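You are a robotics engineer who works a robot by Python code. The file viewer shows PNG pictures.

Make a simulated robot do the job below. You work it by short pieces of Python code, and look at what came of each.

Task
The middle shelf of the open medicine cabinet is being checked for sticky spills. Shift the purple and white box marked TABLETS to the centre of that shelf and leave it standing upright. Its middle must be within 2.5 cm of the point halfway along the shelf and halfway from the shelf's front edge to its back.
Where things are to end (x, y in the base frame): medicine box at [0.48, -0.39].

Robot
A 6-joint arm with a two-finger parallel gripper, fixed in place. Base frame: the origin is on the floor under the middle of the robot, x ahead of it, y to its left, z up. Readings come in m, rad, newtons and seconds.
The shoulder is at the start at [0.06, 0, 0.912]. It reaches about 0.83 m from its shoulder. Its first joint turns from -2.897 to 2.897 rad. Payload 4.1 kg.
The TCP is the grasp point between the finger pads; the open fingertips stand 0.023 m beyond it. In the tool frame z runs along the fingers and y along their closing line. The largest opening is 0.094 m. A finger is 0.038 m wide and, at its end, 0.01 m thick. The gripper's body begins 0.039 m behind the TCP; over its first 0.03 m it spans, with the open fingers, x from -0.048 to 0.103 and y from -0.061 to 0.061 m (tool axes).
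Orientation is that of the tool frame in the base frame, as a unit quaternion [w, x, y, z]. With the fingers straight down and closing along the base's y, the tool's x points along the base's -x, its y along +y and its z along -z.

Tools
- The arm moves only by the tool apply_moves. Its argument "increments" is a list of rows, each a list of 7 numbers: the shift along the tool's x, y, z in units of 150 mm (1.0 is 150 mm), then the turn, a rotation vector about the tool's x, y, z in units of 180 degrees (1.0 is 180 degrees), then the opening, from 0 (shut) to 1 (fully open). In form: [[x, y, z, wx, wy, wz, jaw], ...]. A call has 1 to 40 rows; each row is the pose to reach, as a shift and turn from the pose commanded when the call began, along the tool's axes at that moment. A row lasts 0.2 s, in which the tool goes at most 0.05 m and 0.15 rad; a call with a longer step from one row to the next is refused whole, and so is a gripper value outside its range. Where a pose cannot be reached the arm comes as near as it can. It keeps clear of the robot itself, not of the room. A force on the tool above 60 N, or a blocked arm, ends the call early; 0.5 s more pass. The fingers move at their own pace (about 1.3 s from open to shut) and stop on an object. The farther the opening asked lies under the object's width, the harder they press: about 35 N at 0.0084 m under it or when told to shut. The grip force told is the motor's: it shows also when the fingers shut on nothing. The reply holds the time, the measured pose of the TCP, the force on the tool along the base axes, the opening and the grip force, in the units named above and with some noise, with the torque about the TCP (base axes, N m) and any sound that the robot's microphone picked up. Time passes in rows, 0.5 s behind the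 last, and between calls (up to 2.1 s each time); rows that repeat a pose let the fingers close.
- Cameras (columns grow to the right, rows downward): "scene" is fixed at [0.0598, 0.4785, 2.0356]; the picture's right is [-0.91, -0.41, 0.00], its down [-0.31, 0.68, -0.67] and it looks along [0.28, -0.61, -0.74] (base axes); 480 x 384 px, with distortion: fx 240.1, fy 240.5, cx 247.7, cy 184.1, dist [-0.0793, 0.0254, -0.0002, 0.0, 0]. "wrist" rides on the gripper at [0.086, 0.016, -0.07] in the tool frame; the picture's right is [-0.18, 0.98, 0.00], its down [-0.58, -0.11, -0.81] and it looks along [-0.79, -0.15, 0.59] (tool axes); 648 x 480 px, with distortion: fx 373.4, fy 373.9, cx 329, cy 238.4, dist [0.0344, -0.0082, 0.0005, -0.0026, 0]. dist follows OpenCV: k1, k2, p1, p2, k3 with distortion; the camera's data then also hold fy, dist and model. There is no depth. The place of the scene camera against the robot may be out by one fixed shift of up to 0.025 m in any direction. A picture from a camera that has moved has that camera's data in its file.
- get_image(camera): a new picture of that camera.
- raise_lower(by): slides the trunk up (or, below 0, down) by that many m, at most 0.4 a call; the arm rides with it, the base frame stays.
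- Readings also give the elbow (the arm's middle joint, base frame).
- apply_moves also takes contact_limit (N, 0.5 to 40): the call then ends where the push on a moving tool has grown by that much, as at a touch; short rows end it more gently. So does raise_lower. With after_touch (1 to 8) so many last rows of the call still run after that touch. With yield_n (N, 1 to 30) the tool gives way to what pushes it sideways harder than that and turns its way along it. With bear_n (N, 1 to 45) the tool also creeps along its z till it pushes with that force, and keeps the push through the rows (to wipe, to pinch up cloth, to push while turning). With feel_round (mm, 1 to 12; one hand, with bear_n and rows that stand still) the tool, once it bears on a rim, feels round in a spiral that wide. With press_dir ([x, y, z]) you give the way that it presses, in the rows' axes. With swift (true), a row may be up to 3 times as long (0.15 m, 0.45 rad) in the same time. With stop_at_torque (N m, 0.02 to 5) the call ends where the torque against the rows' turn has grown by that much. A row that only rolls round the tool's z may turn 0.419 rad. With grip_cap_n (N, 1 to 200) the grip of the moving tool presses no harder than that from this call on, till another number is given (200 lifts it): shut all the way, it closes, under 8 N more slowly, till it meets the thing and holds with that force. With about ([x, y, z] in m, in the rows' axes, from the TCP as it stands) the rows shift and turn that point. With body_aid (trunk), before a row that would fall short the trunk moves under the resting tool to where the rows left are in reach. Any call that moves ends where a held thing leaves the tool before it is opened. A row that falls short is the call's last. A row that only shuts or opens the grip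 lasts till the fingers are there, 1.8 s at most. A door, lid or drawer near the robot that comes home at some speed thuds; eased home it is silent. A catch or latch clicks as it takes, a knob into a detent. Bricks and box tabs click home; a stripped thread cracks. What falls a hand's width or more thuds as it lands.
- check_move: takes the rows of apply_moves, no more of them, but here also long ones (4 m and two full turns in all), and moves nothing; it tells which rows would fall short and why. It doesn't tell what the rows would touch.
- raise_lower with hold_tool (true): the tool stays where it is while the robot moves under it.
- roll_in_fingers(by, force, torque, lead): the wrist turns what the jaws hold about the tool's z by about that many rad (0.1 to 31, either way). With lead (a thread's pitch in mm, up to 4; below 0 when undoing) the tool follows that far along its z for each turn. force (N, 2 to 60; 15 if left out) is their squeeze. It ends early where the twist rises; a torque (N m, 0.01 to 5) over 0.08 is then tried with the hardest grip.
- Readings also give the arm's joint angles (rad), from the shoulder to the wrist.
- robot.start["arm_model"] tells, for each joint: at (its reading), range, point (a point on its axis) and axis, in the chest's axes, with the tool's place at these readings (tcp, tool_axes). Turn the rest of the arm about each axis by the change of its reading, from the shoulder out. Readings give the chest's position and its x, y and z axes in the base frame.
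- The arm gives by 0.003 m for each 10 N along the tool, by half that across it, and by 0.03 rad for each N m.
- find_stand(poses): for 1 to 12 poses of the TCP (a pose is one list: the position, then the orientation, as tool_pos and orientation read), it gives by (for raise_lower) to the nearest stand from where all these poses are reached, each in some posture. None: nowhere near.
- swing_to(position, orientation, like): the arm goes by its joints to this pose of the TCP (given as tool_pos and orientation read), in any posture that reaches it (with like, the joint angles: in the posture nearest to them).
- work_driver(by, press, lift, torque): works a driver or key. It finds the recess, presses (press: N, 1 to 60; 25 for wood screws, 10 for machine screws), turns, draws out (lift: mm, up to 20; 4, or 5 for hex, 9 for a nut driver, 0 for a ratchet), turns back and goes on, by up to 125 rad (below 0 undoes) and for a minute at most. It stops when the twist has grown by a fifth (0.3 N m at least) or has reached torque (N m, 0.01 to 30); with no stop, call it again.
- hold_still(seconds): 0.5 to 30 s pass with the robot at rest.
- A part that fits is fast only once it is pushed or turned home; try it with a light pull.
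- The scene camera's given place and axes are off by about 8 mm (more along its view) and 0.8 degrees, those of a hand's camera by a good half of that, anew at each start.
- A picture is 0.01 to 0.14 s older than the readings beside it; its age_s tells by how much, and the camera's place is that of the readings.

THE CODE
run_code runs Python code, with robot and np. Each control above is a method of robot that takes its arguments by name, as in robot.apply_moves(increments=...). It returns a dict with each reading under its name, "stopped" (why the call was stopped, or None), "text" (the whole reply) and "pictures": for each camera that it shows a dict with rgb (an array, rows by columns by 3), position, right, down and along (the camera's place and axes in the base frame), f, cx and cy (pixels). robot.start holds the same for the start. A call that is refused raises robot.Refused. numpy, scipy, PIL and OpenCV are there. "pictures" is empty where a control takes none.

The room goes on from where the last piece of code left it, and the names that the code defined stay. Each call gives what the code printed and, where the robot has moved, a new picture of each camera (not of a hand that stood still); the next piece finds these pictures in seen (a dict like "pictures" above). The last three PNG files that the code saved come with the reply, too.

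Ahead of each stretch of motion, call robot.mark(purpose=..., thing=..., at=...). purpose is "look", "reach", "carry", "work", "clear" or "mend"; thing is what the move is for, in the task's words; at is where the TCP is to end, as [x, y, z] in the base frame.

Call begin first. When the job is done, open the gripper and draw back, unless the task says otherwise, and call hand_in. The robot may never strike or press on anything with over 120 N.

Request:
begin()

```text
The code runs in /workdir/runs/start0.
t: 0.0
tool_pos: [0.4007, -0.0638, 1.2224]
orientation: [0.002, 0.0, 1.0, 0.001]
wrist_force: [0.1, -0.2, 0.1]
torque: [0.03, -0.01, -0.02]
gripper_width: 0.0937
grip_force: 0.1
joint angles: [0.187, 0.068, 0.0, 1.059, 0.0, 2.011, -0.187]
elbow: [0.1189, -0.0112, 1.222]
trunk travel left (down, up): [-0.342, 0.248]
chest position: [0.0016, -0.0005, 0.9112]
chest axes: [[1.0, 0.0, 0.0], [0.0, 1.0, 0.0], [0.0, 0.0, 1.0]]
at 0 s; pictures: scene, wrist
```

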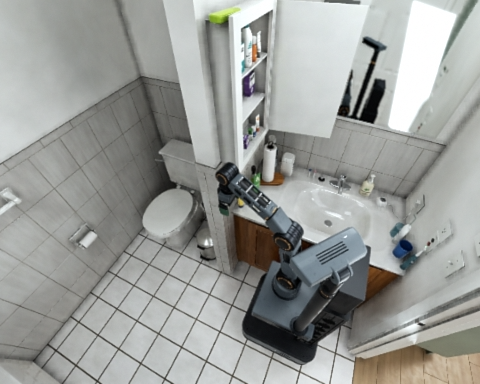

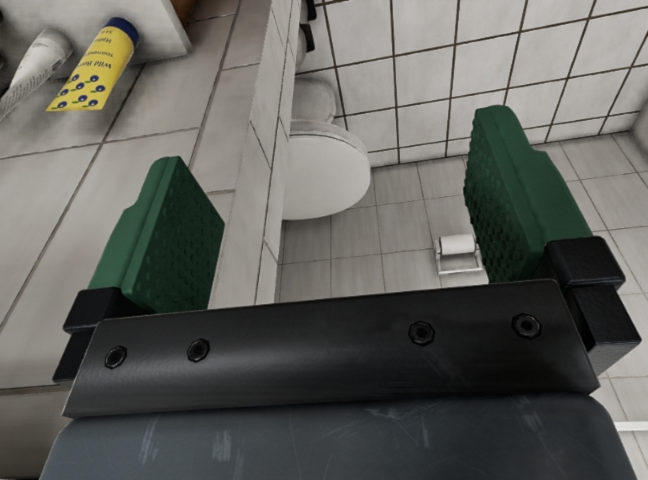

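```python
from PIL import Image
import cv2
s=robot.start
print({k:v for k,v in s.items() if k not in('pictures',)})
for k,p in s['pictures'].items():
    print(k,{a:b for a,b in p.items() if a!='rgb'})
sc=s['pictures']['scene']
im=Image.fromarray(sc['rgb'])
im.crop((190,0,330,200)).resize((980,1400),Image.BICUBIC).save('a.png')
im.resize((1440,1152),Image.BICUBIC).save('b.png')
```

```text
{'stopped': None, 'text': 't: 0.0\ntool_pos: [0.4007, -0.0638, 1.2224]\norientation: [0.002, 0.0, 1.0, 0.001]\nwrist_force: [0.1, -0.2, 0.1]\ntorque: [0.03, -0.01, -0.02]\ngripper_width: 0.0937\ngrip_force: 0.1\njoint angles: [0.187, 0.068, 0.0, 1.059, 0.0, 2.011, -0.187]\nelbow: [0.1189, -0.0112, 1.222]\ntrunk travel left (down, up): [-0.342, 0.248]\nchest position: [0.0016, -0.0005, 0.9112]\nchest axes: [[1.0, 0.0, 0.0], [0.0, 1.0, 0.0], [0.0, 0.0, 1.0]]', 't': 0.0, 'tool_pos': [0.4007, -0.0638, 1.2224], 'orientation': [0.002, 0.0, 1.0, 0.001], 'wrist_force': [0.1, -0.2, 0.1], 'torque': [0.03, -0.01, -0.02], 'gripper_width': 0.0937, 'grip_force': 0.1, 'joint angles': [0.187, 0.068, 0.0, 1.059, 0.0, 2.011, -0.187], 'elbow': [0.1189, -0.0112, 1.222], 'trunk travel left (down, up)': [-0.342, 0.248], 'chest position': [0.0016, -0.0005, 0.9112], 'chest axes': [[1.0, 0.0, 0.0], [0.0, 1.0, 0.0], [0.0, 0.0, 1.0]], 'arm_model': {'at': [0.18692, 0.06877, 0.0, 1.05924, 0.0, 2.00992, -0.18692], 'range': [[-2.86234, 2.86234], [-1.46608, 2.05949], [0.0, 0.0], [0.03491, 2.56563], [-2.86234, 2.86234], [-2.00713, 2.00713], [-3.00197, 3.00197]], 'point': [[0.06, 0.0, -0.1608], [0.06, 0.0, 0.0001], [0.0663, -0.0012, 0.0935], [0.1166, -0.0108, 0.309], [0.197, -0.026, 0.3879], [0.4004, -0.0645, 0.4861], [0.4006, -0.0645, 0.4161]], 'axis': [[0.0, 0.0, -1.0], [0.1859, 0.9826, 0.0], [0.0, 0.0, 0.0], [0.1859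, 0.9826, 0.0], [0.8878, -0.168, 0.4285], [0.1859, 0.9826, 0.0], [0.0036, -0.0007, -1.0]], 'slides': [False, False, False, False, False, False, False], 'tcp': [0.401, -0.0646, 0.3091], 'tool_axes': [[-1.0, 0.0001, -0.0036], [0.0001, 1.0, -0.0007], [0.0036, -0.0007, -1.0]]}}
scene {'position': array([0.0598, 0.4785, 2.0356]), 'right': array([-0.9098, -0.415 ,  0.    ]), 'down': array([-0.3088,  0.677 , -0.668 ]), 'along': array([ 0.2772, -0.6078, -0.7441]), 'f': 240.1, 'cx': 247.7, 'cy': 184.1, 'fy': 240.5, 'dist': array([-0.0793,  0.0254, -0.0002,  0.    ,  0.    ]), 'model': 'radial', 'age_s': 0.072}
wrist {'position': array([ 0.3143, -0.0488,  1.2902]), 'right': array([ 1.834e-01,  9.831e-01, -2.000e-04]), 'down': array([ 0.5778, -0.1076,  0.809 ]), 'along': array([ 0.7953, -0.1485, -0.5878]), 'f': 373.4, 'cx': 329.0, 'cy': 238.4, 'fy': 373.9, 'dist': array([ 0.0344, -0.0082,  0.0005, -0.0026,  0.    ]), 'model': 'radial', 'age_s': 0.025}
at 0 s; pictures: a.png, b.png
```

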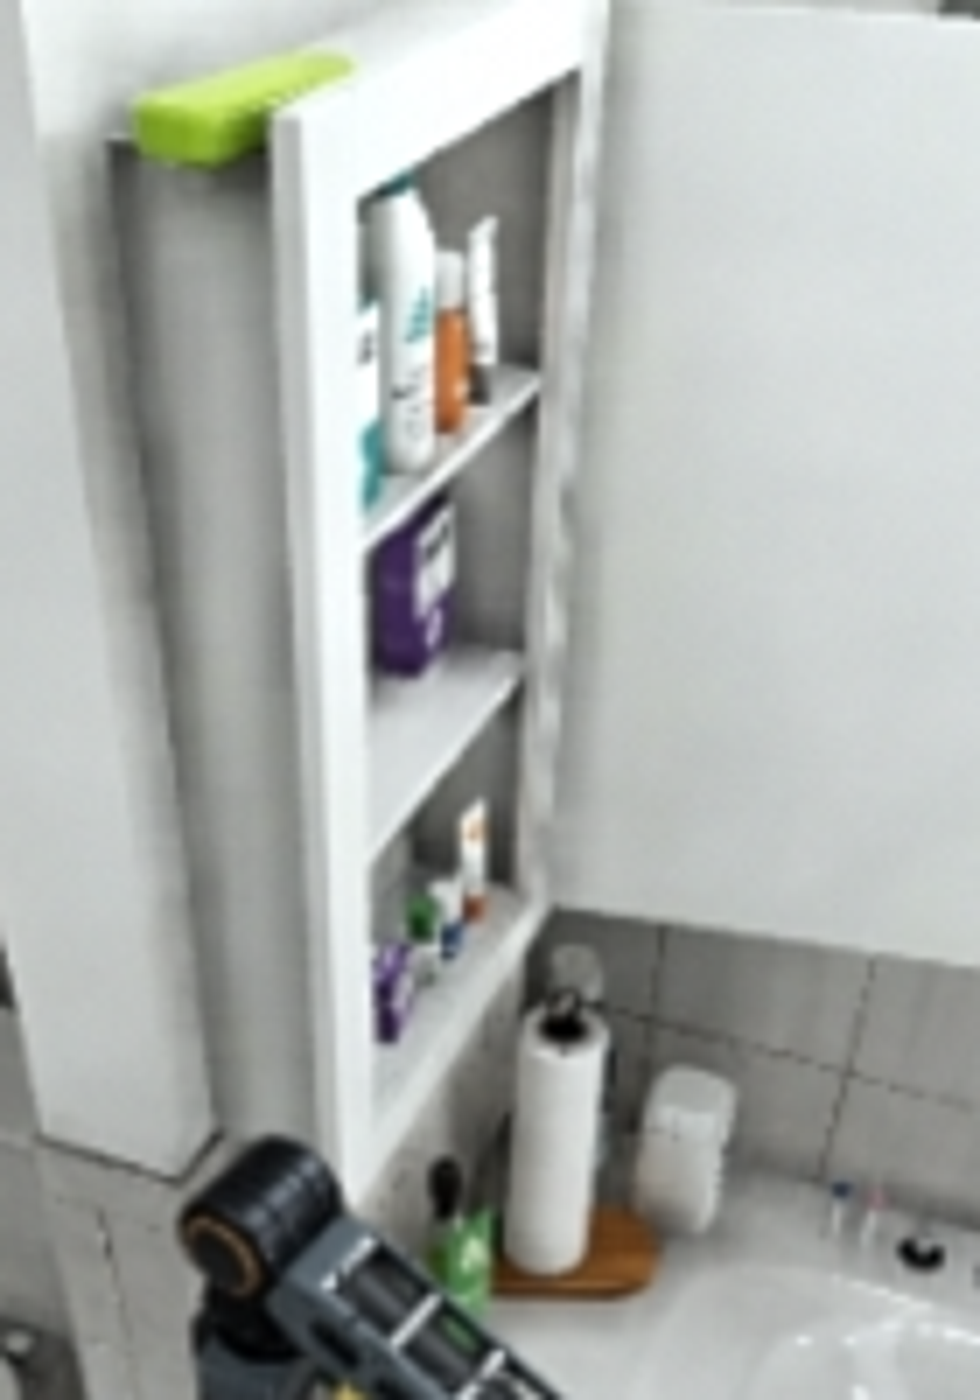

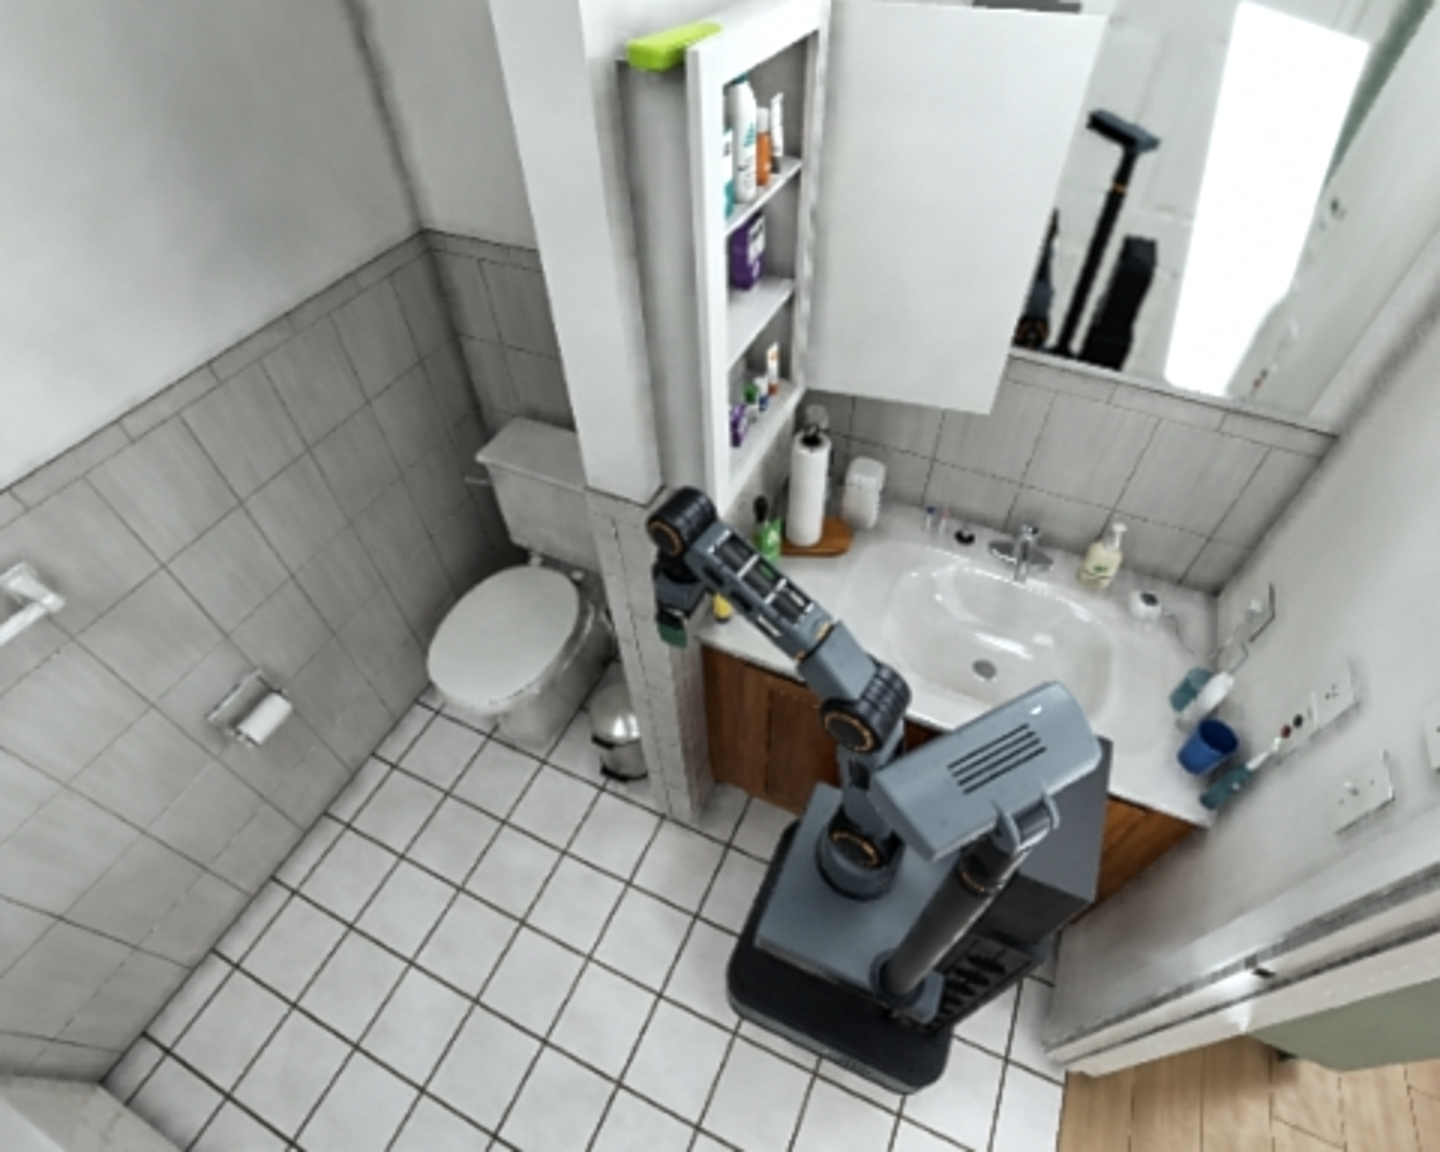

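```python
from scipy.spatial.transform import Rotation as R
def ray(p,u,v):
    K=np.array([[p['f'],0,p['cx']],[0,p['fy'],p['cy']],[0,0,1]])
    x,y=cv2.undistortPoints(np.array([[[u,v]]],float),K,np.array(p['dist']))[0,0]
    d=p['right']*x+p['down']*y+p['along']
    return np.array(p['position']),d/np.linalg.norm(d)
def hit(p,u,v,ax,val):
    o,d=ray(p,u,v); return o+d*(val-o[ax])/d[ax]
def proj(p,P):
    P=np.atleast_2d(P)-p['position']
    C=np.stack([P@p['right'],P@p['down'],P@p['along']],1)
    K=np.array([[p['f'],0,p['cx']],[0,p['fy'],p['cy']],[0,0,1]])
    return cv2.projectPoints(C,np.zeros(3),np.zeros(3),K,np.array(p['dist']))[0][:,0]
np.set_printoptions(precision=4,suppress=True)
B=lambda u,v:((u+.5)/3-.5,(v+.5)/3-.5)
A=lambda u,v:(190+(u+.5)/7-.5,(v+.5)/7-.5)
print('floor')
for q in [(375,757),(329,814),(276,879),(215,951),(147,1033),(668,817),(697,823),(714,783),(527,922),(590,878),(651,1023)]:
    print(q,hit(sc,*B(*q),2,0))
for X in (0.41,0.43,0.45):
  print('X',X)
  for n,q in dict(midL=(370,862),midR=(522,665),topL=(365,535),topR=(540,377),botR=(525,905),botL=(372,1120),openTL=(358,198),openTR=(580,68),frTL=(300,120),frBL=(350,1210),frBR=(550,915),box=(420,675)).items():
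    print(n,hit(sc,*A(*q),0,X))
print(proj(sc,[[0.4007,-0.0638,1.2224]])*3)
for z in (1.3,1.35,1.4,1.45): print(z,(proj(sc,[[0.48,-0.39,z]])-[190,0])*7)
# several frames averaged
fr=[robot.get_image(camera='scene')['pictures']['scene']['rgb'].astype(float) for i in range(6)]
av=np.mean(fr,0).astype(np.uint8)
Image.fromarray(av).crop((230,55,280,135)).resize((900,1440),Image.LANCZOS).save('a.png')
```

```text
floor
(375, 757) [1.5058 0.0586 0.    ]
(329, 814) [1.5019 0.2586 0.    ]
(276, 879) [1.4995 0.4653 0.    ]
(215, 951) [1.5023 0.6722 0.    ]
(147, 1033) [1.5003 0.8755 0.    ]
(668, 817) [ 0.5944 -0.1647  0.    ]
(697, 823) [ 0.5104 -0.184   0.    ]
(714, 783) [ 0.5194 -0.3136  0.    ]
(527, 922) [0.7975 0.2478 0.    ]
(590, 878) [0.7068 0.078  0.    ]
(651, 1023) [0.3856 0.313  0.    ]
X 0.41
midL [ 0.41   -0.2399  1.5029]
midR [ 0.41   -0.4662  1.5134]
topL [ 0.41   -0.2409  1.687 ]
topR [ 0.41   -0.4716  1.6874]
botR [ 0.41   -0.4989  1.3087]
botL [ 0.41   -0.2358  1.3131]
openTL [ 0.41   -0.2398  1.8324]
openTR [ 0.41   -0.5079  1.8322]
frTL [ 0.41   -0.19    1.8712]
frBL [ 0.41   -0.2009  1.264 ]
frBR [ 0.41   -0.5578  1.2617]
box [ 0.41   -0.3066  1.5828]
X 0.43
midL [ 0.43   -0.2809  1.4724]
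midR [ 0.43   -0.5201  1.4836]
topL [ 0.43  -0.282  1.667]
topR [ 0.43   -0.5258  1.6675]
botR [ 0.43   -0.5547  1.2672]
botL [ 0.43   -0.2766  1.2719]
openTL [ 0.43   -0.2808  1.8208]
openTR [ 0.43   -0.5642  1.8206]
frTL [ 0.43   -0.2282  1.8618]
frBL [ 0.43   -0.2397  1.2199]
frBR [ 0.43   -0.617   1.2175]
box [ 0.43   -0.3515  1.557 ]
X 0.45
midL [ 0.45   -0.3219  1.442 ]
midR [ 0.45   -0.5741  1.4538]
topL [ 0.45   -0.3231  1.6471]
topR [ 0.45   -0.5801  1.6476]
botR [ 0.45   -0.6105  1.2256]
botL [ 0.45   -0.3174  1.2306]
openTL [ 0.45   -0.3219  1.8092]
openTR [ 0.45   -0.6206  1.809 ]
frTL [ 0.45   -0.2664  1.8524]
frBL [ 0.45   -0.2785  1.1759]
frBR [ 0.45   -0.6762  1.1733]
box [ 0.45   -0.3963  1.5311]
[[683.6008 601.8915]]
1.3 [[373.1413 969.8157]]
1.35 [[372.1854 911.3864]]
1.4 [[371.1746 849.2946]]
1.45 [[370.1046 783.2238]]
at 0 s; pictures: a.png
```

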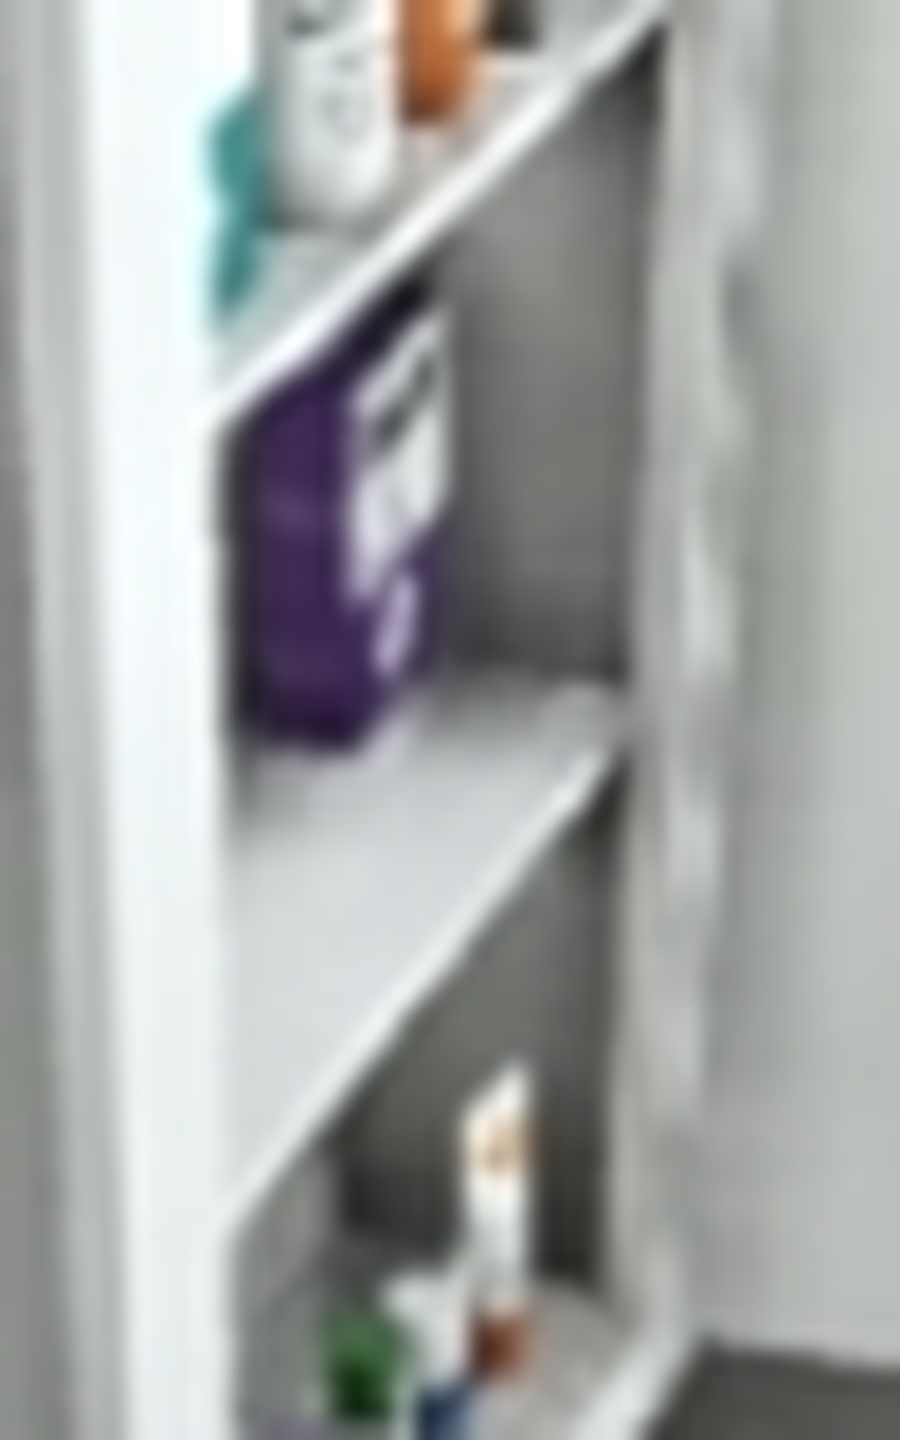

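```python
C=lambda u,v:(230+(u+.5)/18-.5,55+(v+.5)/18-.5)
for Z in (1.47,1.485,1.50):
    print('Z',Z)
    for n,q in dict(nearfront=(358,755),nearback=(255,738),farfront=(430,668),edgeL=(230,1200),edgeR=(615,725),wallA=(450,665),wallB=(610,690)).items():
        print(n,hit(sc,*C(*q),2,Z))
    X=hit(sc,*C(358,755),2,Z)[0]
    for n,q in dict(labTL=(352,395),labTR=(445,310),labBL=(358,610),labBR=(445,515),top=(345,350)).items(): print(n,hit(sc,*C(*q),0,X))
print('door',hit(sc,*B(808,390),2,1.24),hit(sc,*B(988,414),2,1.24))
am=s['arm_model']
def fk(q,chest):
    T=np.eye(4); pts=[]
    for i in range(7):
        p=np.array(am['point'][i]); a=np.array(am['axis'][i])
        pts.append(T[:3,:3]@p+T[:3,3]+chest)
        if np.linalg.norm(a)<.5: continue
        Ri=R.from_rotvec(a/np.linalg.norm(a)*(q[i]-am['at'][i])).as_matrix()
        Ti=np.eye(4);Ti[:3,:3]=Ri;Ti[:3,3]=p-Ri@p
        T=T@Ti
    return T[:3,:3]@np.array(am['tcp'])+T[:3,3]+chest,T[:3,:3]@np.array(am['tool_axes']).T,np.array(pts)
from scipy.optimize import least_squares
idx=[0,1,3,4,5,6]
def ik(P,Rm,chest,q0):
    lo=np.array(am['range'])[idx,0];hi=np.array(am['range'])[idx,1]
    def f(x):
        q=np.zeros(7);q[idx]=x
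        p,r,_=fk(q,chest)
        return np.r_[p-P,0.2*R.from_matrix(r@Rm.T).as_rotvec()]
    r=least_squares(f,np.clip(np.array(q0)[idx],lo+1e-4,hi-1e-4),bounds=(lo,hi))
    q=np.zeros(7);q[idx]=r.x
    return q,np.linalg.norm(r.fun)
def ori(yaw=0,pitch=0,up=True):
    R0=np.array([[0,0,1],[0,-1,0],[1,0,0]],float).T if up else np.array([[0,0,-1],[0,1,0],[1,0,0]],float).T
    return R.from_euler('ZY',[yaw,-pitch],degrees=True).as_matrix()@R0
def quat(Rm):
    x,y,z,w=R.from_matrix(Rm).as_quat(); return [w,x,y,z]
for up in (True,False):
  for P in ([0.49,-0.48,1.55],[0.48,-0.45,1.55],[0.48,-0.39,1.55],[0.38,-0.48,1.55],[0.33,-0.42,1.62]):
    for pit in (0,10):
        Rm=ori(0,pit,up)
        q,e=ik(np.array(P),Rm,np.array([0,0,1.159]),[1,0.7,0,0.7,1.2,1.2,2.0 if up else -1])
        print(up,P,pit,q,round(e,4),robot.find_stand(poses=[list(P)+quat(Rm)])['text'])
```

```text
Z 1.47
nearfront [ 0.496  -0.4977  1.47  ]
nearback [ 0.5249 -0.4948  1.47  ]
farfront [ 0.4981 -0.5503  1.47  ]
edgeL [ 0.4368 -0.294   1.47  ]
edgeR [ 0.4402 -0.5416  1.47  ]
wallA [ 0.4938 -0.5541  1.47  ]
wallB [ 0.4487 -0.5593  1.47  ]
labTL [ 0.496  -0.4929  1.5693]
labTR [ 0.496  -0.5511  1.5685]
labBL [ 0.496  -0.4972  1.5108]
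labBR [ 0.496  -0.5538  1.5124]
top [ 0.496  -0.4886  1.5823]
Z 1.485
nearfront [ 0.4845 -0.4719  1.485 ]
nearback [ 0.5125 -0.469   1.485 ]
farfront [ 0.4865 -0.523   1.485 ]
edgeL [ 0.4268 -0.2735  1.485 ]
edgeR [ 0.4301 -0.5145  1.485 ]
wallA [ 0.4823 -0.5268  1.485 ]
wallB [ 0.4384 -0.5317  1.485 ]
labTL [ 0.4845 -0.4671  1.5816]
labTR [ 0.4845 -0.5238  1.5809]
labBL [ 0.4845 -0.4714  1.5247]
labBR [ 0.4845 -0.5264  1.5262]
top [ 0.4845 -0.4629  1.5943]
Z 1.5
nearfront [ 0.4729 -0.446   1.5   ]
nearback [ 0.5002 -0.4432  1.5   ]
farfront [ 0.4749 -0.4957  1.5   ]
edgeL [ 0.4168 -0.2531  1.5   ]
edgeR [ 0.42   -0.4875  1.5   ]
wallA [ 0.4708 -0.4994  1.5   ]
wallB [ 0.4281 -0.5042  1.5   ]
labTL [ 0.4729 -0.4414  1.594 ]
labTR [ 0.4729 -0.4965  1.5932]
labBL [ 0.4729 -0.4455  1.5387]
labBR [ 0.4729 -0.499   1.5401]
top [ 0.4729 -0.4373  1.6063]
door [ 0.4176 -0.5945  1.24  ] [ 0.0933 -0.6653  1.24  ]
True [0.49, -0.48, 1.55] 0 [1.0808 0.832  0.     0.2229 1.3183 1.1109 2.14  ] 0.0123 by: None
True [0.49, -0.48, 1.55] 10 [1.0812 0.8236 0.     0.3129 1.5278 1.0551 1.9729] 0.0 by: None
True [0.48, -0.45, 1.55] 0 [1.0755 0.6275 0.     0.5603 1.3716 1.1143 2.0003] 0.0 by: None
True [0.48, -0.45, 1.55] 10 [1.0709 0.5462 0.     0.7939 1.6414 1.0481 1.7379] 0.0 by: None
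True [0.48, -0.39, 1.55] 0 [1.0134 0.3418 0.     1.0087 1.4354 1.0284 1.8288] 0.0 by: None
True [0.48, -0.39, 1.55] 10 [1.0084 0.3125 0.     1.1445 1.7054 0.9987 1.5945] 0.0 by: 0.2
True [0.38, -0.48, 1.55] 0 [1.281  0.5506 0.     0.6889 1.4741 1.2973 1.9155] 0.0 by: None
True [0.38, -0.48, 1.55] 10 [1.2759 0.4884 0.     0.8852 1.6914 1.2507 1.7226] 0.0 by: None
True [0.33, -0.42, 1.62] 0 [1.3526 0.3617 0.     0.7498 1.4729 1.3756 2.0397] 0.0 by: None
True [0.33, -0.42, 1.62] 10 [1.3465 0.2856 0.     0.9634 1.6699 1.305  1.8596] 0.0 by: None
False [0.49, -0.48, 1.55] 0 [ 1.0807  0.832   0.      0.2229  1.3183  1.111  -1.0016] 0.0122 by: None
False [0.49, -0.48, 1.55] 10 [ 1.0811  0.8218  0.      0.3163  1.5287  1.0549 -1.1706] 0.0 by: None
False [0.48, -0.45, 1.55] 0 [ 1.0754  0.6269  0.      0.5612  1.3718  1.1142 -1.1418] 0.0 by: None
False [0.48, -0.45, 1.55] 10 [ 1.0708  0.5459  0.      0.7945  1.6415  1.048  -1.404 ] 0.0 by: None
False [0.48, -0.39, 1.55] 0 [ 1.0133  0.3416  0.      1.0091  1.4355  1.0284 -1.313 ] 0.0 by: None
False [0.48, -0.39, 1.55] 10 [ 1.0084  0.3123  0.      1.1448  1.7055  0.9987 -1.5473] 0.0 by: 0.2
False [0.38, -0.48, 1.55] 0 [ 1.281   0.5502  0.      0.6896  1.4742  1.2972 -1.2264] 0.0 by: None
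False [0.38, -0.48, 1.55] 10 [ 1.2758  0.4881  0.      0.8857  1.6915  1.2507 -1.4193] 0.0 by: None
False [0.33, -0.42, 1.62] 0 [ 1.3526  0.3614  0.      0.7504  1.4729  1.3755 -1.1022] 0.0 by: None
False [0.33, -0.42, 1.62] 10 [ 1.3465  0.2854  0.      0.9639  1.67    1.305  -1.2822] 0.0 by: None
at 0 s; pictures: scene, wrist
```

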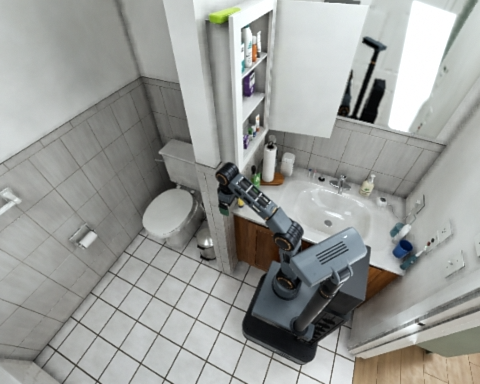

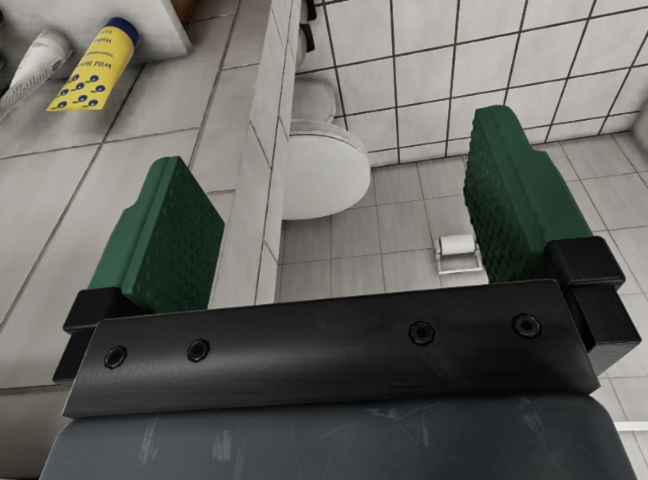

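```python
chest=np.array([0.0016,-0.0005,0.9112+0.245])
Pv=np.array([0.30,-0.36,1.615]);Rv=ori(-10,0,True)
q1,e=ik(Pv,Rv,chest,[1,0.3,0,0.9,1.4,1.2,2.0]);print(q1,e)
q0=np.array(s['joint angles'])
G=np.array([[x,y,z] for x in(-0.048,0.115) for y in(-0.065,0.065) for z in(-0.039,-0.11)]+[[x,y,0.023] for x in(-.019,.019) for y in(-.06,.06)])
def clear(P):
    d1=np.hypot(np.maximum(0.405-P[:,0],0),np.maximum(P[:,1]+0.18,0))
    d2=np.hypot(np.maximum(0.50-P[:,0],0),np.maximum(P[:,1]+0.15,0))
    return min(d1.min(),d2.min())
def qpath(t):
    q=q0+(q1-q0)*t
    b=np.sin(np.pi*t)
    q[1]-=0.33*b; q[3]+=0.25*b
    return q
for t in np.linspace(0,1,15):
    p,r,pts=fk(qpath(t),chest)
    print(round(t,2),p,r[:,2],'wrist',pts[5],'elb',pts[3],round(clear(G@r.T+p),3))
def wcam(P,Rm):
    w=dict(s['pictures']['wrist'])
    w['position']=P+Rm@np.array([0.086,0.016,-0.07]);w['right']=Rm@np.array([-.183,.983,0]);w['down']=Rm@np.array([-.58,-.108,-.807]);w['along']=Rm@np.array([-.793,-.148,.59]);return w
print(proj(wcam(Pv,Rv),[[0.485,-0.47,1.485],[0.485,-0.525,1.6],[0.43,-0.26,1.485],[0.43,-0.53,1.485],[0.53,-0.26,1.485],[0.43,-0.4,1.665]]))
```

```text
[ 1.378  -0.0225  0.      1.2555  1.444   1.2252  1.9308] 2.1318734216811427e-13
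0.0 [ 0.4022 -0.065   1.4656] [ 0.0035 -0.0007 -1.    ] wrist [ 0.4016 -0.0649  1.6426] elb [ 0.118  -0.0113  1.4652] 0.05
0.07 [ 0.3852 -0.0734  1.4734] [ 0.0909  0.0737 -0.9931] wrist [ 0.3692 -0.0864  1.6492] elb [ 0.0929 -0.0093  1.4688] 0.026
0.14 [ 0.3697 -0.0789  1.4812] [ 0.1859  0.1376 -0.9729] wrist [ 0.3368 -0.1033  1.6534] elb [ 0.0697 -0.0036  1.4704] 0.029
0.21 [ 0.3567 -0.0829  1.4891] [ 0.2856  0.1893 -0.9395] wrist [ 0.3062 -0.1165  1.6554] elb [0.0498 0.005  1.4703] 0.055
0.29 [ 0.3472 -0.0867  1.4974] [ 0.3871  0.2278 -0.8935] wrist [ 0.2787 -0.1271  1.6556] elb [0.0344 0.0152 1.469 ] 0.08
0.36 [ 0.3415 -0.092   1.5064] [ 0.4878  0.2523 -0.8357] wrist [ 0.2552 -0.1367  1.6543] elb [0.0241 0.0257 1.4672] 0.067
0.43 [ 0.3394 -0.1002  1.5165] [ 0.585   0.2625 -0.7673] wrist [ 0.2359 -0.1467  1.6523] elb [0.0192 0.0349 1.4656] 0.047
0.5 [ 0.3401 -0.1127  1.5278] [ 0.6767  0.258  -0.6895] wrist [ 0.2203 -0.1585  1.6499] elb [0.0191 0.0416 1.4648] 0.038
0.57 [ 0.3424 -0.1309  1.5404] [ 0.7607  0.2386 -0.6036] wrist [ 0.2078 -0.1732  1.6473] elb [0.0232 0.0447 1.4649] 0.024
0.64 [ 0.345  -0.1552  1.554 ] [ 0.835   0.2042 -0.5109] wrist [ 0.1972 -0.1915  1.6444] elb [0.0304 0.0432 1.4659] 0.01
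0.71 [ 0.3461 -0.1862  1.568 ] [ 0.8975  0.1549 -0.4129] wrist [ 0.1872 -0.2137  1.6411] elb [0.0394 0.0369 1.4675] 0.011
0.79 [ 0.3438 -0.2234  1.5817] [ 0.946   0.0911 -0.3111] wrist [ 0.1764 -0.2396  1.6368] elb [0.0489 0.0258 1.4692] 0.02
0.86 [ 0.3363 -0.2659  1.5945] [ 0.9782  0.0138 -0.2071] wrist [ 0.1632 -0.2684  1.6312] elb [0.0574 0.0104 1.4703] 0.037
0.93 [ 0.3221 -0.3121  1.6058] [ 0.9919 -0.0753 -0.1028] wrist [ 0.1466 -0.2989  1.624 ] elb [ 0.0638 -0.0084  1.4704] 0.055
1.0 [ 0.3   -0.36   1.615] [ 0.9848 -0.1736 -0.    ] wrist [ 0.1257 -0.3294  1.615 ] elb [ 0.0671 -0.0292  1.4692] 0.072
[[ 443.6209  121.7931]
 [ 546.2497  -62.4991]
 [ 209.0765  231.2213]
 [ 547.2087  143.2901]
 [ 211.2783  151.0635]
 [ 347.0088 -132.0985]]
at 0 s; pictures: none, as the robot has not moved
```

```python
Pv=np.array([0.335,-0.385,1.60]);Rv=ori(-10,12,True)
q1,e=ik(Pv,Rv,chest,[1,0.3,0,0.9,1.4,1.2,2.0]);print(q1,e)
print(proj(wcam(Pv,Rv),[[0.485,-0.47,1.485],[0.485,-0.525,1.6],[0.43,-0.26,1.485],[0.43,-0.53,1.485],[0.53,-0.26,1.485],[0.43,-0.4,1.665]]))
P0,R0,_=fk(q0,chest)
def bez(pts,t):
    pts=[np.array(p,float) for p in pts]
    while len(pts)>1: pts=[a+(b-a)*t for a,b in zip(pts,pts[1:])]
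    return pts[0]
def ease(n,a=0.2):
    t=(np.arange(n)+.5)/n; v=np.minimum(1,np.minimum(t,1-t)/a); return np.cumsum(v)/v.sum()
path=[];q=q0
for t in ease(32):
    P=bez([P0,[0.28,-0.06,1.48],[0.25,-0.30,1.58],Pv],t)
    r=fk(q0+(q1-q0)*t,chest)[1]
    q,e=ik(P,r,chest,q); pts=fk(q,chest)[2]
    path.append((P,r))
    print(round(t,2),P,q,round(e,4),'wr',pts[5],'el',pts[3],round(clear(G@r.T+P),3))
```

```text
[1.288  0.0254 0.     1.366  1.715  1.0905 1.666 ] 8.736580793968631e-13
[[433.2996 194.2862]
 [526.3853  13.8282]
 [164.2172 305.9797]
 [547.7519 218.781 ]
 [186.7692 219.0723]
 [302.253  -77.1085]]
0.0 [ 0.4011 -0.065   1.4658] [ 0.1899  0.0621  0.      1.0659  0.0052  2.0071 -0.1809] 0.0002 wr [ 0.3998 -0.0656  1.6427] el [ 0.1162 -0.0111  1.4656] 0.049
0.01 [ 0.3977 -0.065   1.4662] [ 0.199   0.0482  0.      1.0807  0.0209  2.0011 -0.163 ] 0.0 wr [ 0.3951 -0.0679  1.6432] el [ 0.1118 -0.0107  1.4663] 0.047
0.03 [ 0.3923 -0.0652  1.467 ] [ 0.2154  0.0245  0.      1.1061  0.0471  1.9893 -0.1342] 0.0 wr [ 0.3871 -0.0718  1.6438] el [ 0.1045 -0.01    1.4674] 0.043
0.05 [ 0.385  -0.066   1.4683] [ 0.241  -0.0068  0.      1.1385  0.084   1.9743 -0.0961] 0.0 wr [ 0.3759 -0.0778  1.6447] el [ 0.0947 -0.0087  1.4687] 0.037
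0.08 [ 0.3759 -0.068   1.4703] [ 0.2784 -0.0438  0.      1.1754  0.132   1.9572 -0.0508] 0.0 wr [ 0.3616 -0.0863  1.6458] el [ 0.0833 -0.0068  1.4697] 0.029
0.11 [ 0.3653 -0.0717  1.4732] [ 0.3311 -0.0843  0.      1.2138  0.1921  1.94   -0.0005] 0.0 wr [ 0.3443 -0.0978  1.647 ] el [ 0.0709 -0.0038  1.4704] 0.028
0.15 [ 0.3538 -0.0777  1.4772] [ 0.4021 -0.1244  0.      1.2502  0.2644  1.9252  0.052 ] 0.0 wr [ 0.3244 -0.1124  1.6483] el [0.059  0.0005 1.4705] 0.039
0.19 [ 0.3432 -0.0855  1.4817] [ 0.4825 -0.1567  0.      1.2785  0.3398  1.9164  0.0994] 0.0 wr [ 0.305  -0.1281  1.6492] el [0.0501 0.0054 1.4703] 0.054
0.23 [ 0.3335 -0.0948  1.4867] [ 0.5707 -0.1808  0.      1.2992  0.4182  1.9133  0.144 ] 0.0 wr [ 0.2859 -0.1447  1.6497] el [0.0443 0.0105 1.4699] 0.072
0.27 [ 0.3247 -0.1055  1.4921] [ 0.6644 -0.1964  0.      1.3132  0.499   1.9155  0.1881] 0.0 wr [ 0.2674 -0.1618  1.6498] el [0.0416 0.0151 1.4695] 0.071
0.3 [ 0.3168 -0.1174  1.498 ] [ 0.7604 -0.2035  0.      1.3209  0.5814  1.9216  0.2348] 0.0 wr [ 0.2494 -0.1793  1.6495] el [0.0416 0.0184 1.4693] 0.064
0.34 [ 0.3098 -0.1305  1.5041] [ 0.8555 -0.2027  0.      1.3231  0.6645  1.9299  0.2867] 0.0 wr [ 0.2321 -0.197   1.6486] el [0.0436 0.0201 1.4693] 0.052
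0.38 [ 0.3037 -0.1446  1.5105] [ 0.9464 -0.1947  0.      1.3206  0.7472  1.938   0.3459] 0.0 wr [ 0.2156 -0.2145  1.6473] el [0.047  0.0196 1.4695] 0.051
0.42 [ 0.2985 -0.1595  1.5171] [ 1.0306 -0.1806  0.      1.3142  0.8288  1.9435  0.4135] 0.0 wr [ 0.2001 -0.2316  1.6453] el [0.051  0.0169 1.4699] 0.054
0.46 [ 0.2942 -0.1751  1.5239] [ 1.1066 -0.1617  0.      1.305   0.9086  1.9441  0.4898] 0.0 wr [ 0.1855 -0.2483  1.6429] el [0.055  0.0124 1.4702] 0.049
0.5 [ 0.2909 -0.1913  1.5307] [ 1.1733 -0.1394  0.      1.2938  0.9859  1.9382  0.574 ] 0.0 wr [ 0.1722 -0.2642  1.6398] el [0.0586 0.0064 1.4704] 0.053
0.54 [ 0.2885 -0.2078  1.5376] [ 1.2306 -0.1152  0.      1.282   1.0602  1.9242  0.6648] 0.0 wr [ 0.1601 -0.2792  1.6363] el [ 0.0616 -0.0007  1.4705] 0.057
0.58 [ 0.2871 -0.2247  1.5444] [ 1.2784 -0.0903  0.      1.2705  1.131   1.9013  0.7604] 0.0 wr [ 0.1496 -0.2932  1.6322] el [ 0.0638 -0.0082  1.4704] 0.06
0.62 [ 0.2867 -0.2416  1.5511] [ 1.3173 -0.0659  0.      1.2604  1.1977  1.869   0.8588] 0.0 wr [ 0.1406 -0.3061  1.6276] el [ 0.0654 -0.0157  1.4701] 0.064
0.66 [ 0.2872 -0.2586  1.5577] [ 1.3476 -0.043   0.      1.253   1.2601  1.8271  0.9582] 0.0 wr [ 0.1334 -0.3176  1.6226] el [ 0.0666 -0.0228  1.4697] 0.067
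0.7 [ 0.2887 -0.2754  1.5641] [ 1.3699 -0.0227  0.      1.2489  1.3181  1.7758  1.0567] 0.0 wr [ 0.1281 -0.3278  1.6171] el [ 0.0673 -0.0291  1.4692] 0.07
0.73 [ 0.2912 -0.2919  1.5702] [ 1.3843 -0.0053  0.      1.2491  1.3721  1.7153  1.1532] 0.0 wr [ 0.1249 -0.3366  1.6111] el [ 0.0679 -0.0345  1.4686] 0.072
0.77 [ 0.2946 -0.3079  1.576 ] [1.3913 0.0085 0.     1.254  1.4225 1.6459 1.2462] 0.0 wr [ 0.1237 -0.3438  1.6049] el [ 0.0685 -0.0388  1.4681] 0.072
0.81 [ 0.2991 -0.3234  1.5814] [1.391  0.0186 0.     1.2637 1.4702 1.5681 1.3349] 0.0 wr [ 0.1249 -0.3495  1.5983] el [ 0.069  -0.0419  1.4677] 0.073
0.85 [ 0.3046 -0.3381  1.5863] [1.3835 0.0251 0.     1.2783 1.5166 1.4823 1.4183] 0.0 wr [ 0.1284 -0.3536  1.5914] el [ 0.0697 -0.0438  1.4674] 0.072
0.89 [ 0.3111 -0.3519  1.5907] [1.3688 0.0283 0.     1.2971 1.5632 1.3889 1.4956] 0.0 wr [ 0.1343 -0.3562  1.5843] el [ 0.0706 -0.0447  1.4673] 0.069
0.92 [ 0.3176 -0.363   1.5941] [1.3503 0.0289 0.     1.3162 1.6048 1.303  1.556 ] 0.0 wr [ 0.1414 -0.3571  1.578 ] el [ 0.0714 -0.0447  1.4673] 0.06
0.95 [ 0.3234 -0.3715  1.5965] [1.3312 0.0282 0.     1.3334 1.6413 1.229  1.6005] 0.0 wr [ 0.1486 -0.3571  1.5727] el [ 0.0722 -0.0443  1.4673] 0.051
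0.97 [ 0.3283 -0.3777  1.5982] [1.3137 0.0271 0.     1.3474 1.6718 1.1694 1.6316] 0.0 wr [ 0.155  -0.3565  1.5686] el [ 0.0729 -0.0438  1.4673] 0.043
0.99 [ 0.3319 -0.3818  1.5992] [1.2999 0.0262 0.     1.3577 1.6952 1.1259 1.6516] 0.0 wr [ 0.1601 -0.3558  1.5656] el [ 0.0734 -0.0433  1.4674] 0.038
1.0 [ 0.3342 -0.3842  1.5998] [1.291  0.0256 0.     1.3639 1.71   1.0994 1.6625] 0.0 wr [ 0.1634 -0.3552  1.5638] el [ 0.0737 -0.043   1.4674] 0.035
1.0 [ 0.335 -0.385  1.6  ] [1.288  0.0254 0.     1.366  1.715  1.0905 1.666 ] 0.0 wr [ 0.1645 -0.355   1.5632] el [ 0.0738 -0.0429  1.4674] 0.034
at 0 s; pictures: none, as the robot has not moved
```

```python
def pose(r):
    w,x,y,z=r['orientation']; return np.array(r['tool_pos']),R.from_quat([x,y,z,w]).as_matrix()
def rows(cur,path,jaw):
    P,Rm=cur; jaw=np.broadcast_to(jaw,len(path))
    return [[float(v) for v in np.r_[Rm.T@(p-P)/0.15,R.from_matrix(Rm.T@r).as_rotvec()/np.pi,j]] for (p,r),j in zip(path,jaw)]
robot.mark(purpose='reach',thing='purple and white box marked TABLETS',at=[float(v) for v in Pv])
r=robot.raise_lower(by=0.245);print(r['text'])
cur=pose(r)
rw=rows(cur,path[1:],1.0)
c=robot.check_move(increments=rw);print(c['text'])
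```

```text
t: 3.2
tool_pos: [0.4016, -0.0636, 1.4654]
orientation: [0.002, 0.0, 1.0, 0.001]
wrist_force: [-0.5, -0.2, -0.6]
torque: [0.02, -0.02, -0.02]
gripper_width: 0.0937
grip_force: 0.1
joint angles: [0.188, 0.066, 0.0, 1.068, 0.0, 2.004, -0.188]
elbow: [0.1137, -0.0131, 1.465]
trunk travel left (down, up): [-0.587, 0.003]
chest position: [0.0012, -0.0008, 1.1578]
chest axes: [[1.0, 0.0, -0.0001], [0.0, 1.0, 0.0], [0.0001, 0.0, 1.0]]
would fall short: row 28 (row 28: the arm is stretched; short by 0.008 m and 5.376 rad; another posture of the arm reaches the last pose; with body_aid the robot looks for a place from which the rows are in reach)
at 3 s; pictures: scene, wrist
```

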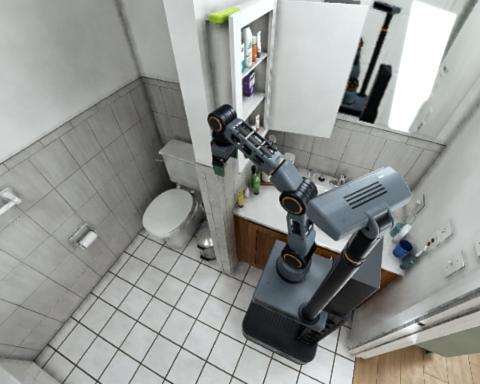

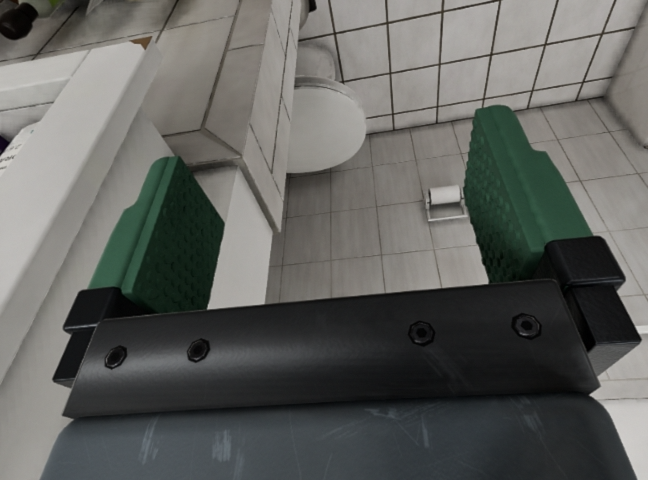

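```python
def rows(cur,path,jaw):
    P,Rm=cur; jaw=np.broadcast_to(jaw,len(path)); out=[];last=np.zeros(3)
    for (p,r_),j in zip(path,jaw):
        v=R.from_matrix(Rm.T@r_).as_rotvec(); n=np.linalg.norm(v)
        if n>1e-6:
            v2=v*(1-2*np.pi/n)
            if np.linalg.norm(v2-last)<np.linalg.norm(v-last): v=v2
        last=v
        out.append([float(a) for a in np.r_[Rm.T@(p-P)/0.15,v/np.pi,j]])
    return out
def tri(obs):
    Am=np.zeros((3,3));b=np.zeros(3);L=[]
    for p,u,v in obs:
        o,d=ray(p,u,v);M=np.eye(3)-np.outer(d,d);Am+=M;b+=M@o;L.append((M,o))
    X=np.linalg.solve(Am,b);return X,[round(float(np.linalg.norm(M@(X-o))),4) for M,o in L]
w1=seen['wrist'];sc1=seen['scene']
print(tri([(w1,128,40),(sc,*A(350,1210))]))
rw=rows(cur,path[1:],1.0)
print(np.array(rw)[-6:])
print(robot.check_move(increments=rw)['text'])
```

```text
(array([ 0.4318, -0.2361,  1.224 ]), [0.0034, 0.0034])
[[ 0.5568 -1.9945 -0.8643 -0.7023 -0.0919  0.6459  1.    ]
 [ 0.518  -2.0509 -0.8803 -0.7369 -0.0853  0.6501  1.    ]
 [ 0.4854 -2.092  -0.8913 -0.7644 -0.0794  0.6515  1.    ]
 [ 0.4608 -2.1197 -0.8983 -0.7845 -0.0748  0.6516  1.    ]
 [ 0.4456 -2.1357 -0.9022 -0.7966 -0.0719  0.6512  1.    ]
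 [ 0.4404 -2.1409 -0.9034 -0.8007 -0.0709  0.6509  1.    ]]
every row is in reach
at 3 s; pictures: scene, wrist
```

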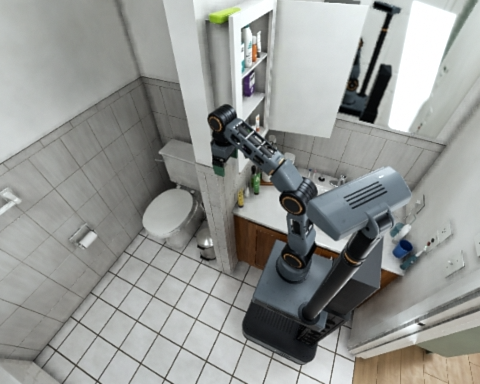

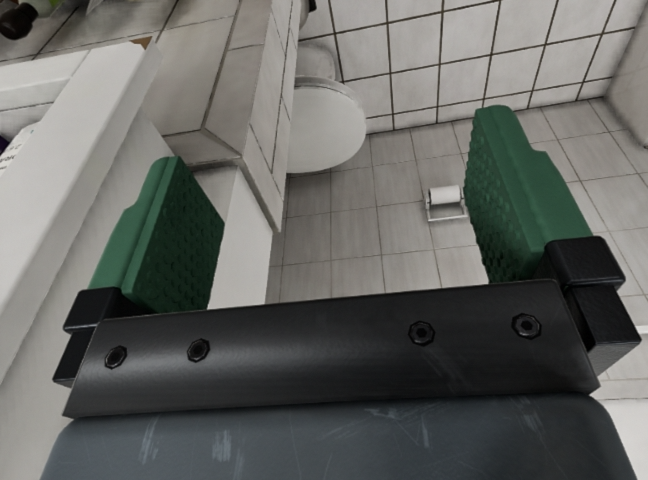

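```python
robot.mark(purpose='reach',thing='purple and white box marked TABLETS',at=[float(v) for v in Pv])
r=robot.apply_moves(increments=rw);print(r['text'])
```

```text
t: 9.7
tool_pos: [0.335, -0.3851, 1.6007]
orientation: [0.069, 0.626, -0.055, 0.774]
wrist_force: [-0.1, -1.3, 0.1]
torque: [0.02, -0.04, 0.03]
gripper_width: 0.0937
grip_force: 0.0
joint angles: [1.285, 0.03, 0.0, 1.36, 1.714, 1.084, 1.667]
elbow: [0.0726, -0.0437, 1.4677]
joints allow a turn about the tool's z of: [1.222, -4.538]
trunk travel left (down, up): [-0.587, 0.003]
chest position: [0.001, -0.0008, 1.1574]
chest axes: [[1.0, 0.0, 0.0], [0.0, 1.0, 0.0], [0.0, 0.0, 1.0]]
at 10 s; pictures: scene, wrist
```

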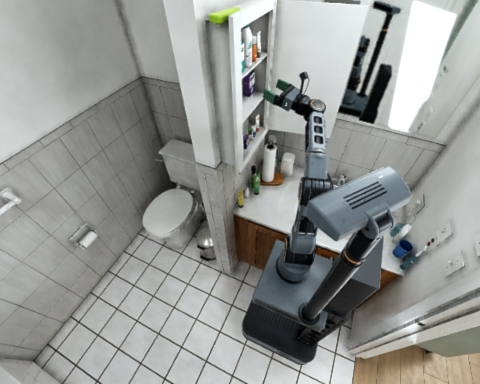

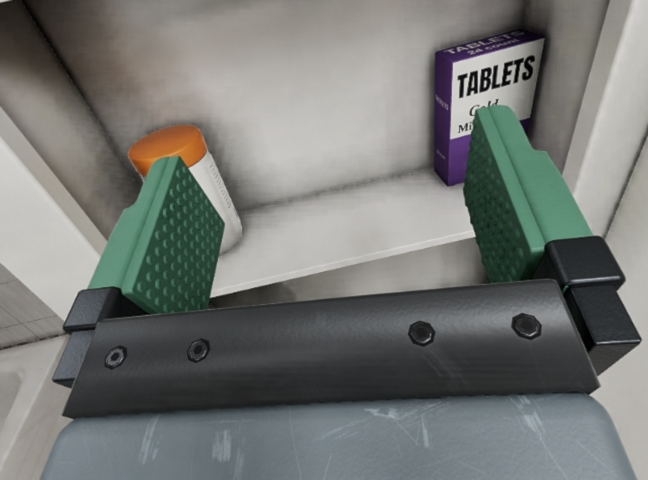

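```python
def grab(cam,n=4):
    ps=[robot.get_image(camera=cam)['pictures'][cam] for i in range(n)]
    p=dict(ps[-1]);p['rgb']=np.mean([a['rgb'] for a in ps],0).astype(np.uint8)
    for k in('position','right','down','along'): p[k]=np.mean([a[k] for a in ps],0)
    return p
w2=grab('wrist');sc2=grab('scene')
print({k:v for k,v in w2.items() if k!='rgb'})
Image.fromarray(w2['rgb']).crop((408,0,648,260)).resize((1200,1300),Image.BICUBIC).save('a.png')
Image.fromarray(w2['rgb']).crop((0,0,648,330)).resize((1944,990),Image.BICUBIC).save('b.png')
Image.fromarray(sc2['rgb']).crop((225,50,345,150)).resize((1440,1200),Image.BICUBIC).save('c.png')
```

```text
{'position': array([ 0.2455, -0.3869,  1.672 ]), 'right': array([-0.1344, -0.9748, -0.1783]), 'down': array([-0.6373,  0.2228, -0.7377]), 'along': array([ 0.7588,  0.0144, -0.6511]), 'f': 373.4, 'cx': 329.0, 'cy': 238.4, 'fy': 373.9, 'dist': array([ 0.0344, -0.0082,  0.0005, -0.0026,  0.    ]), 'model': 'radial', 'age_s': 0.054}
at 10 s; pictures: a.png, b.png, c.png
```

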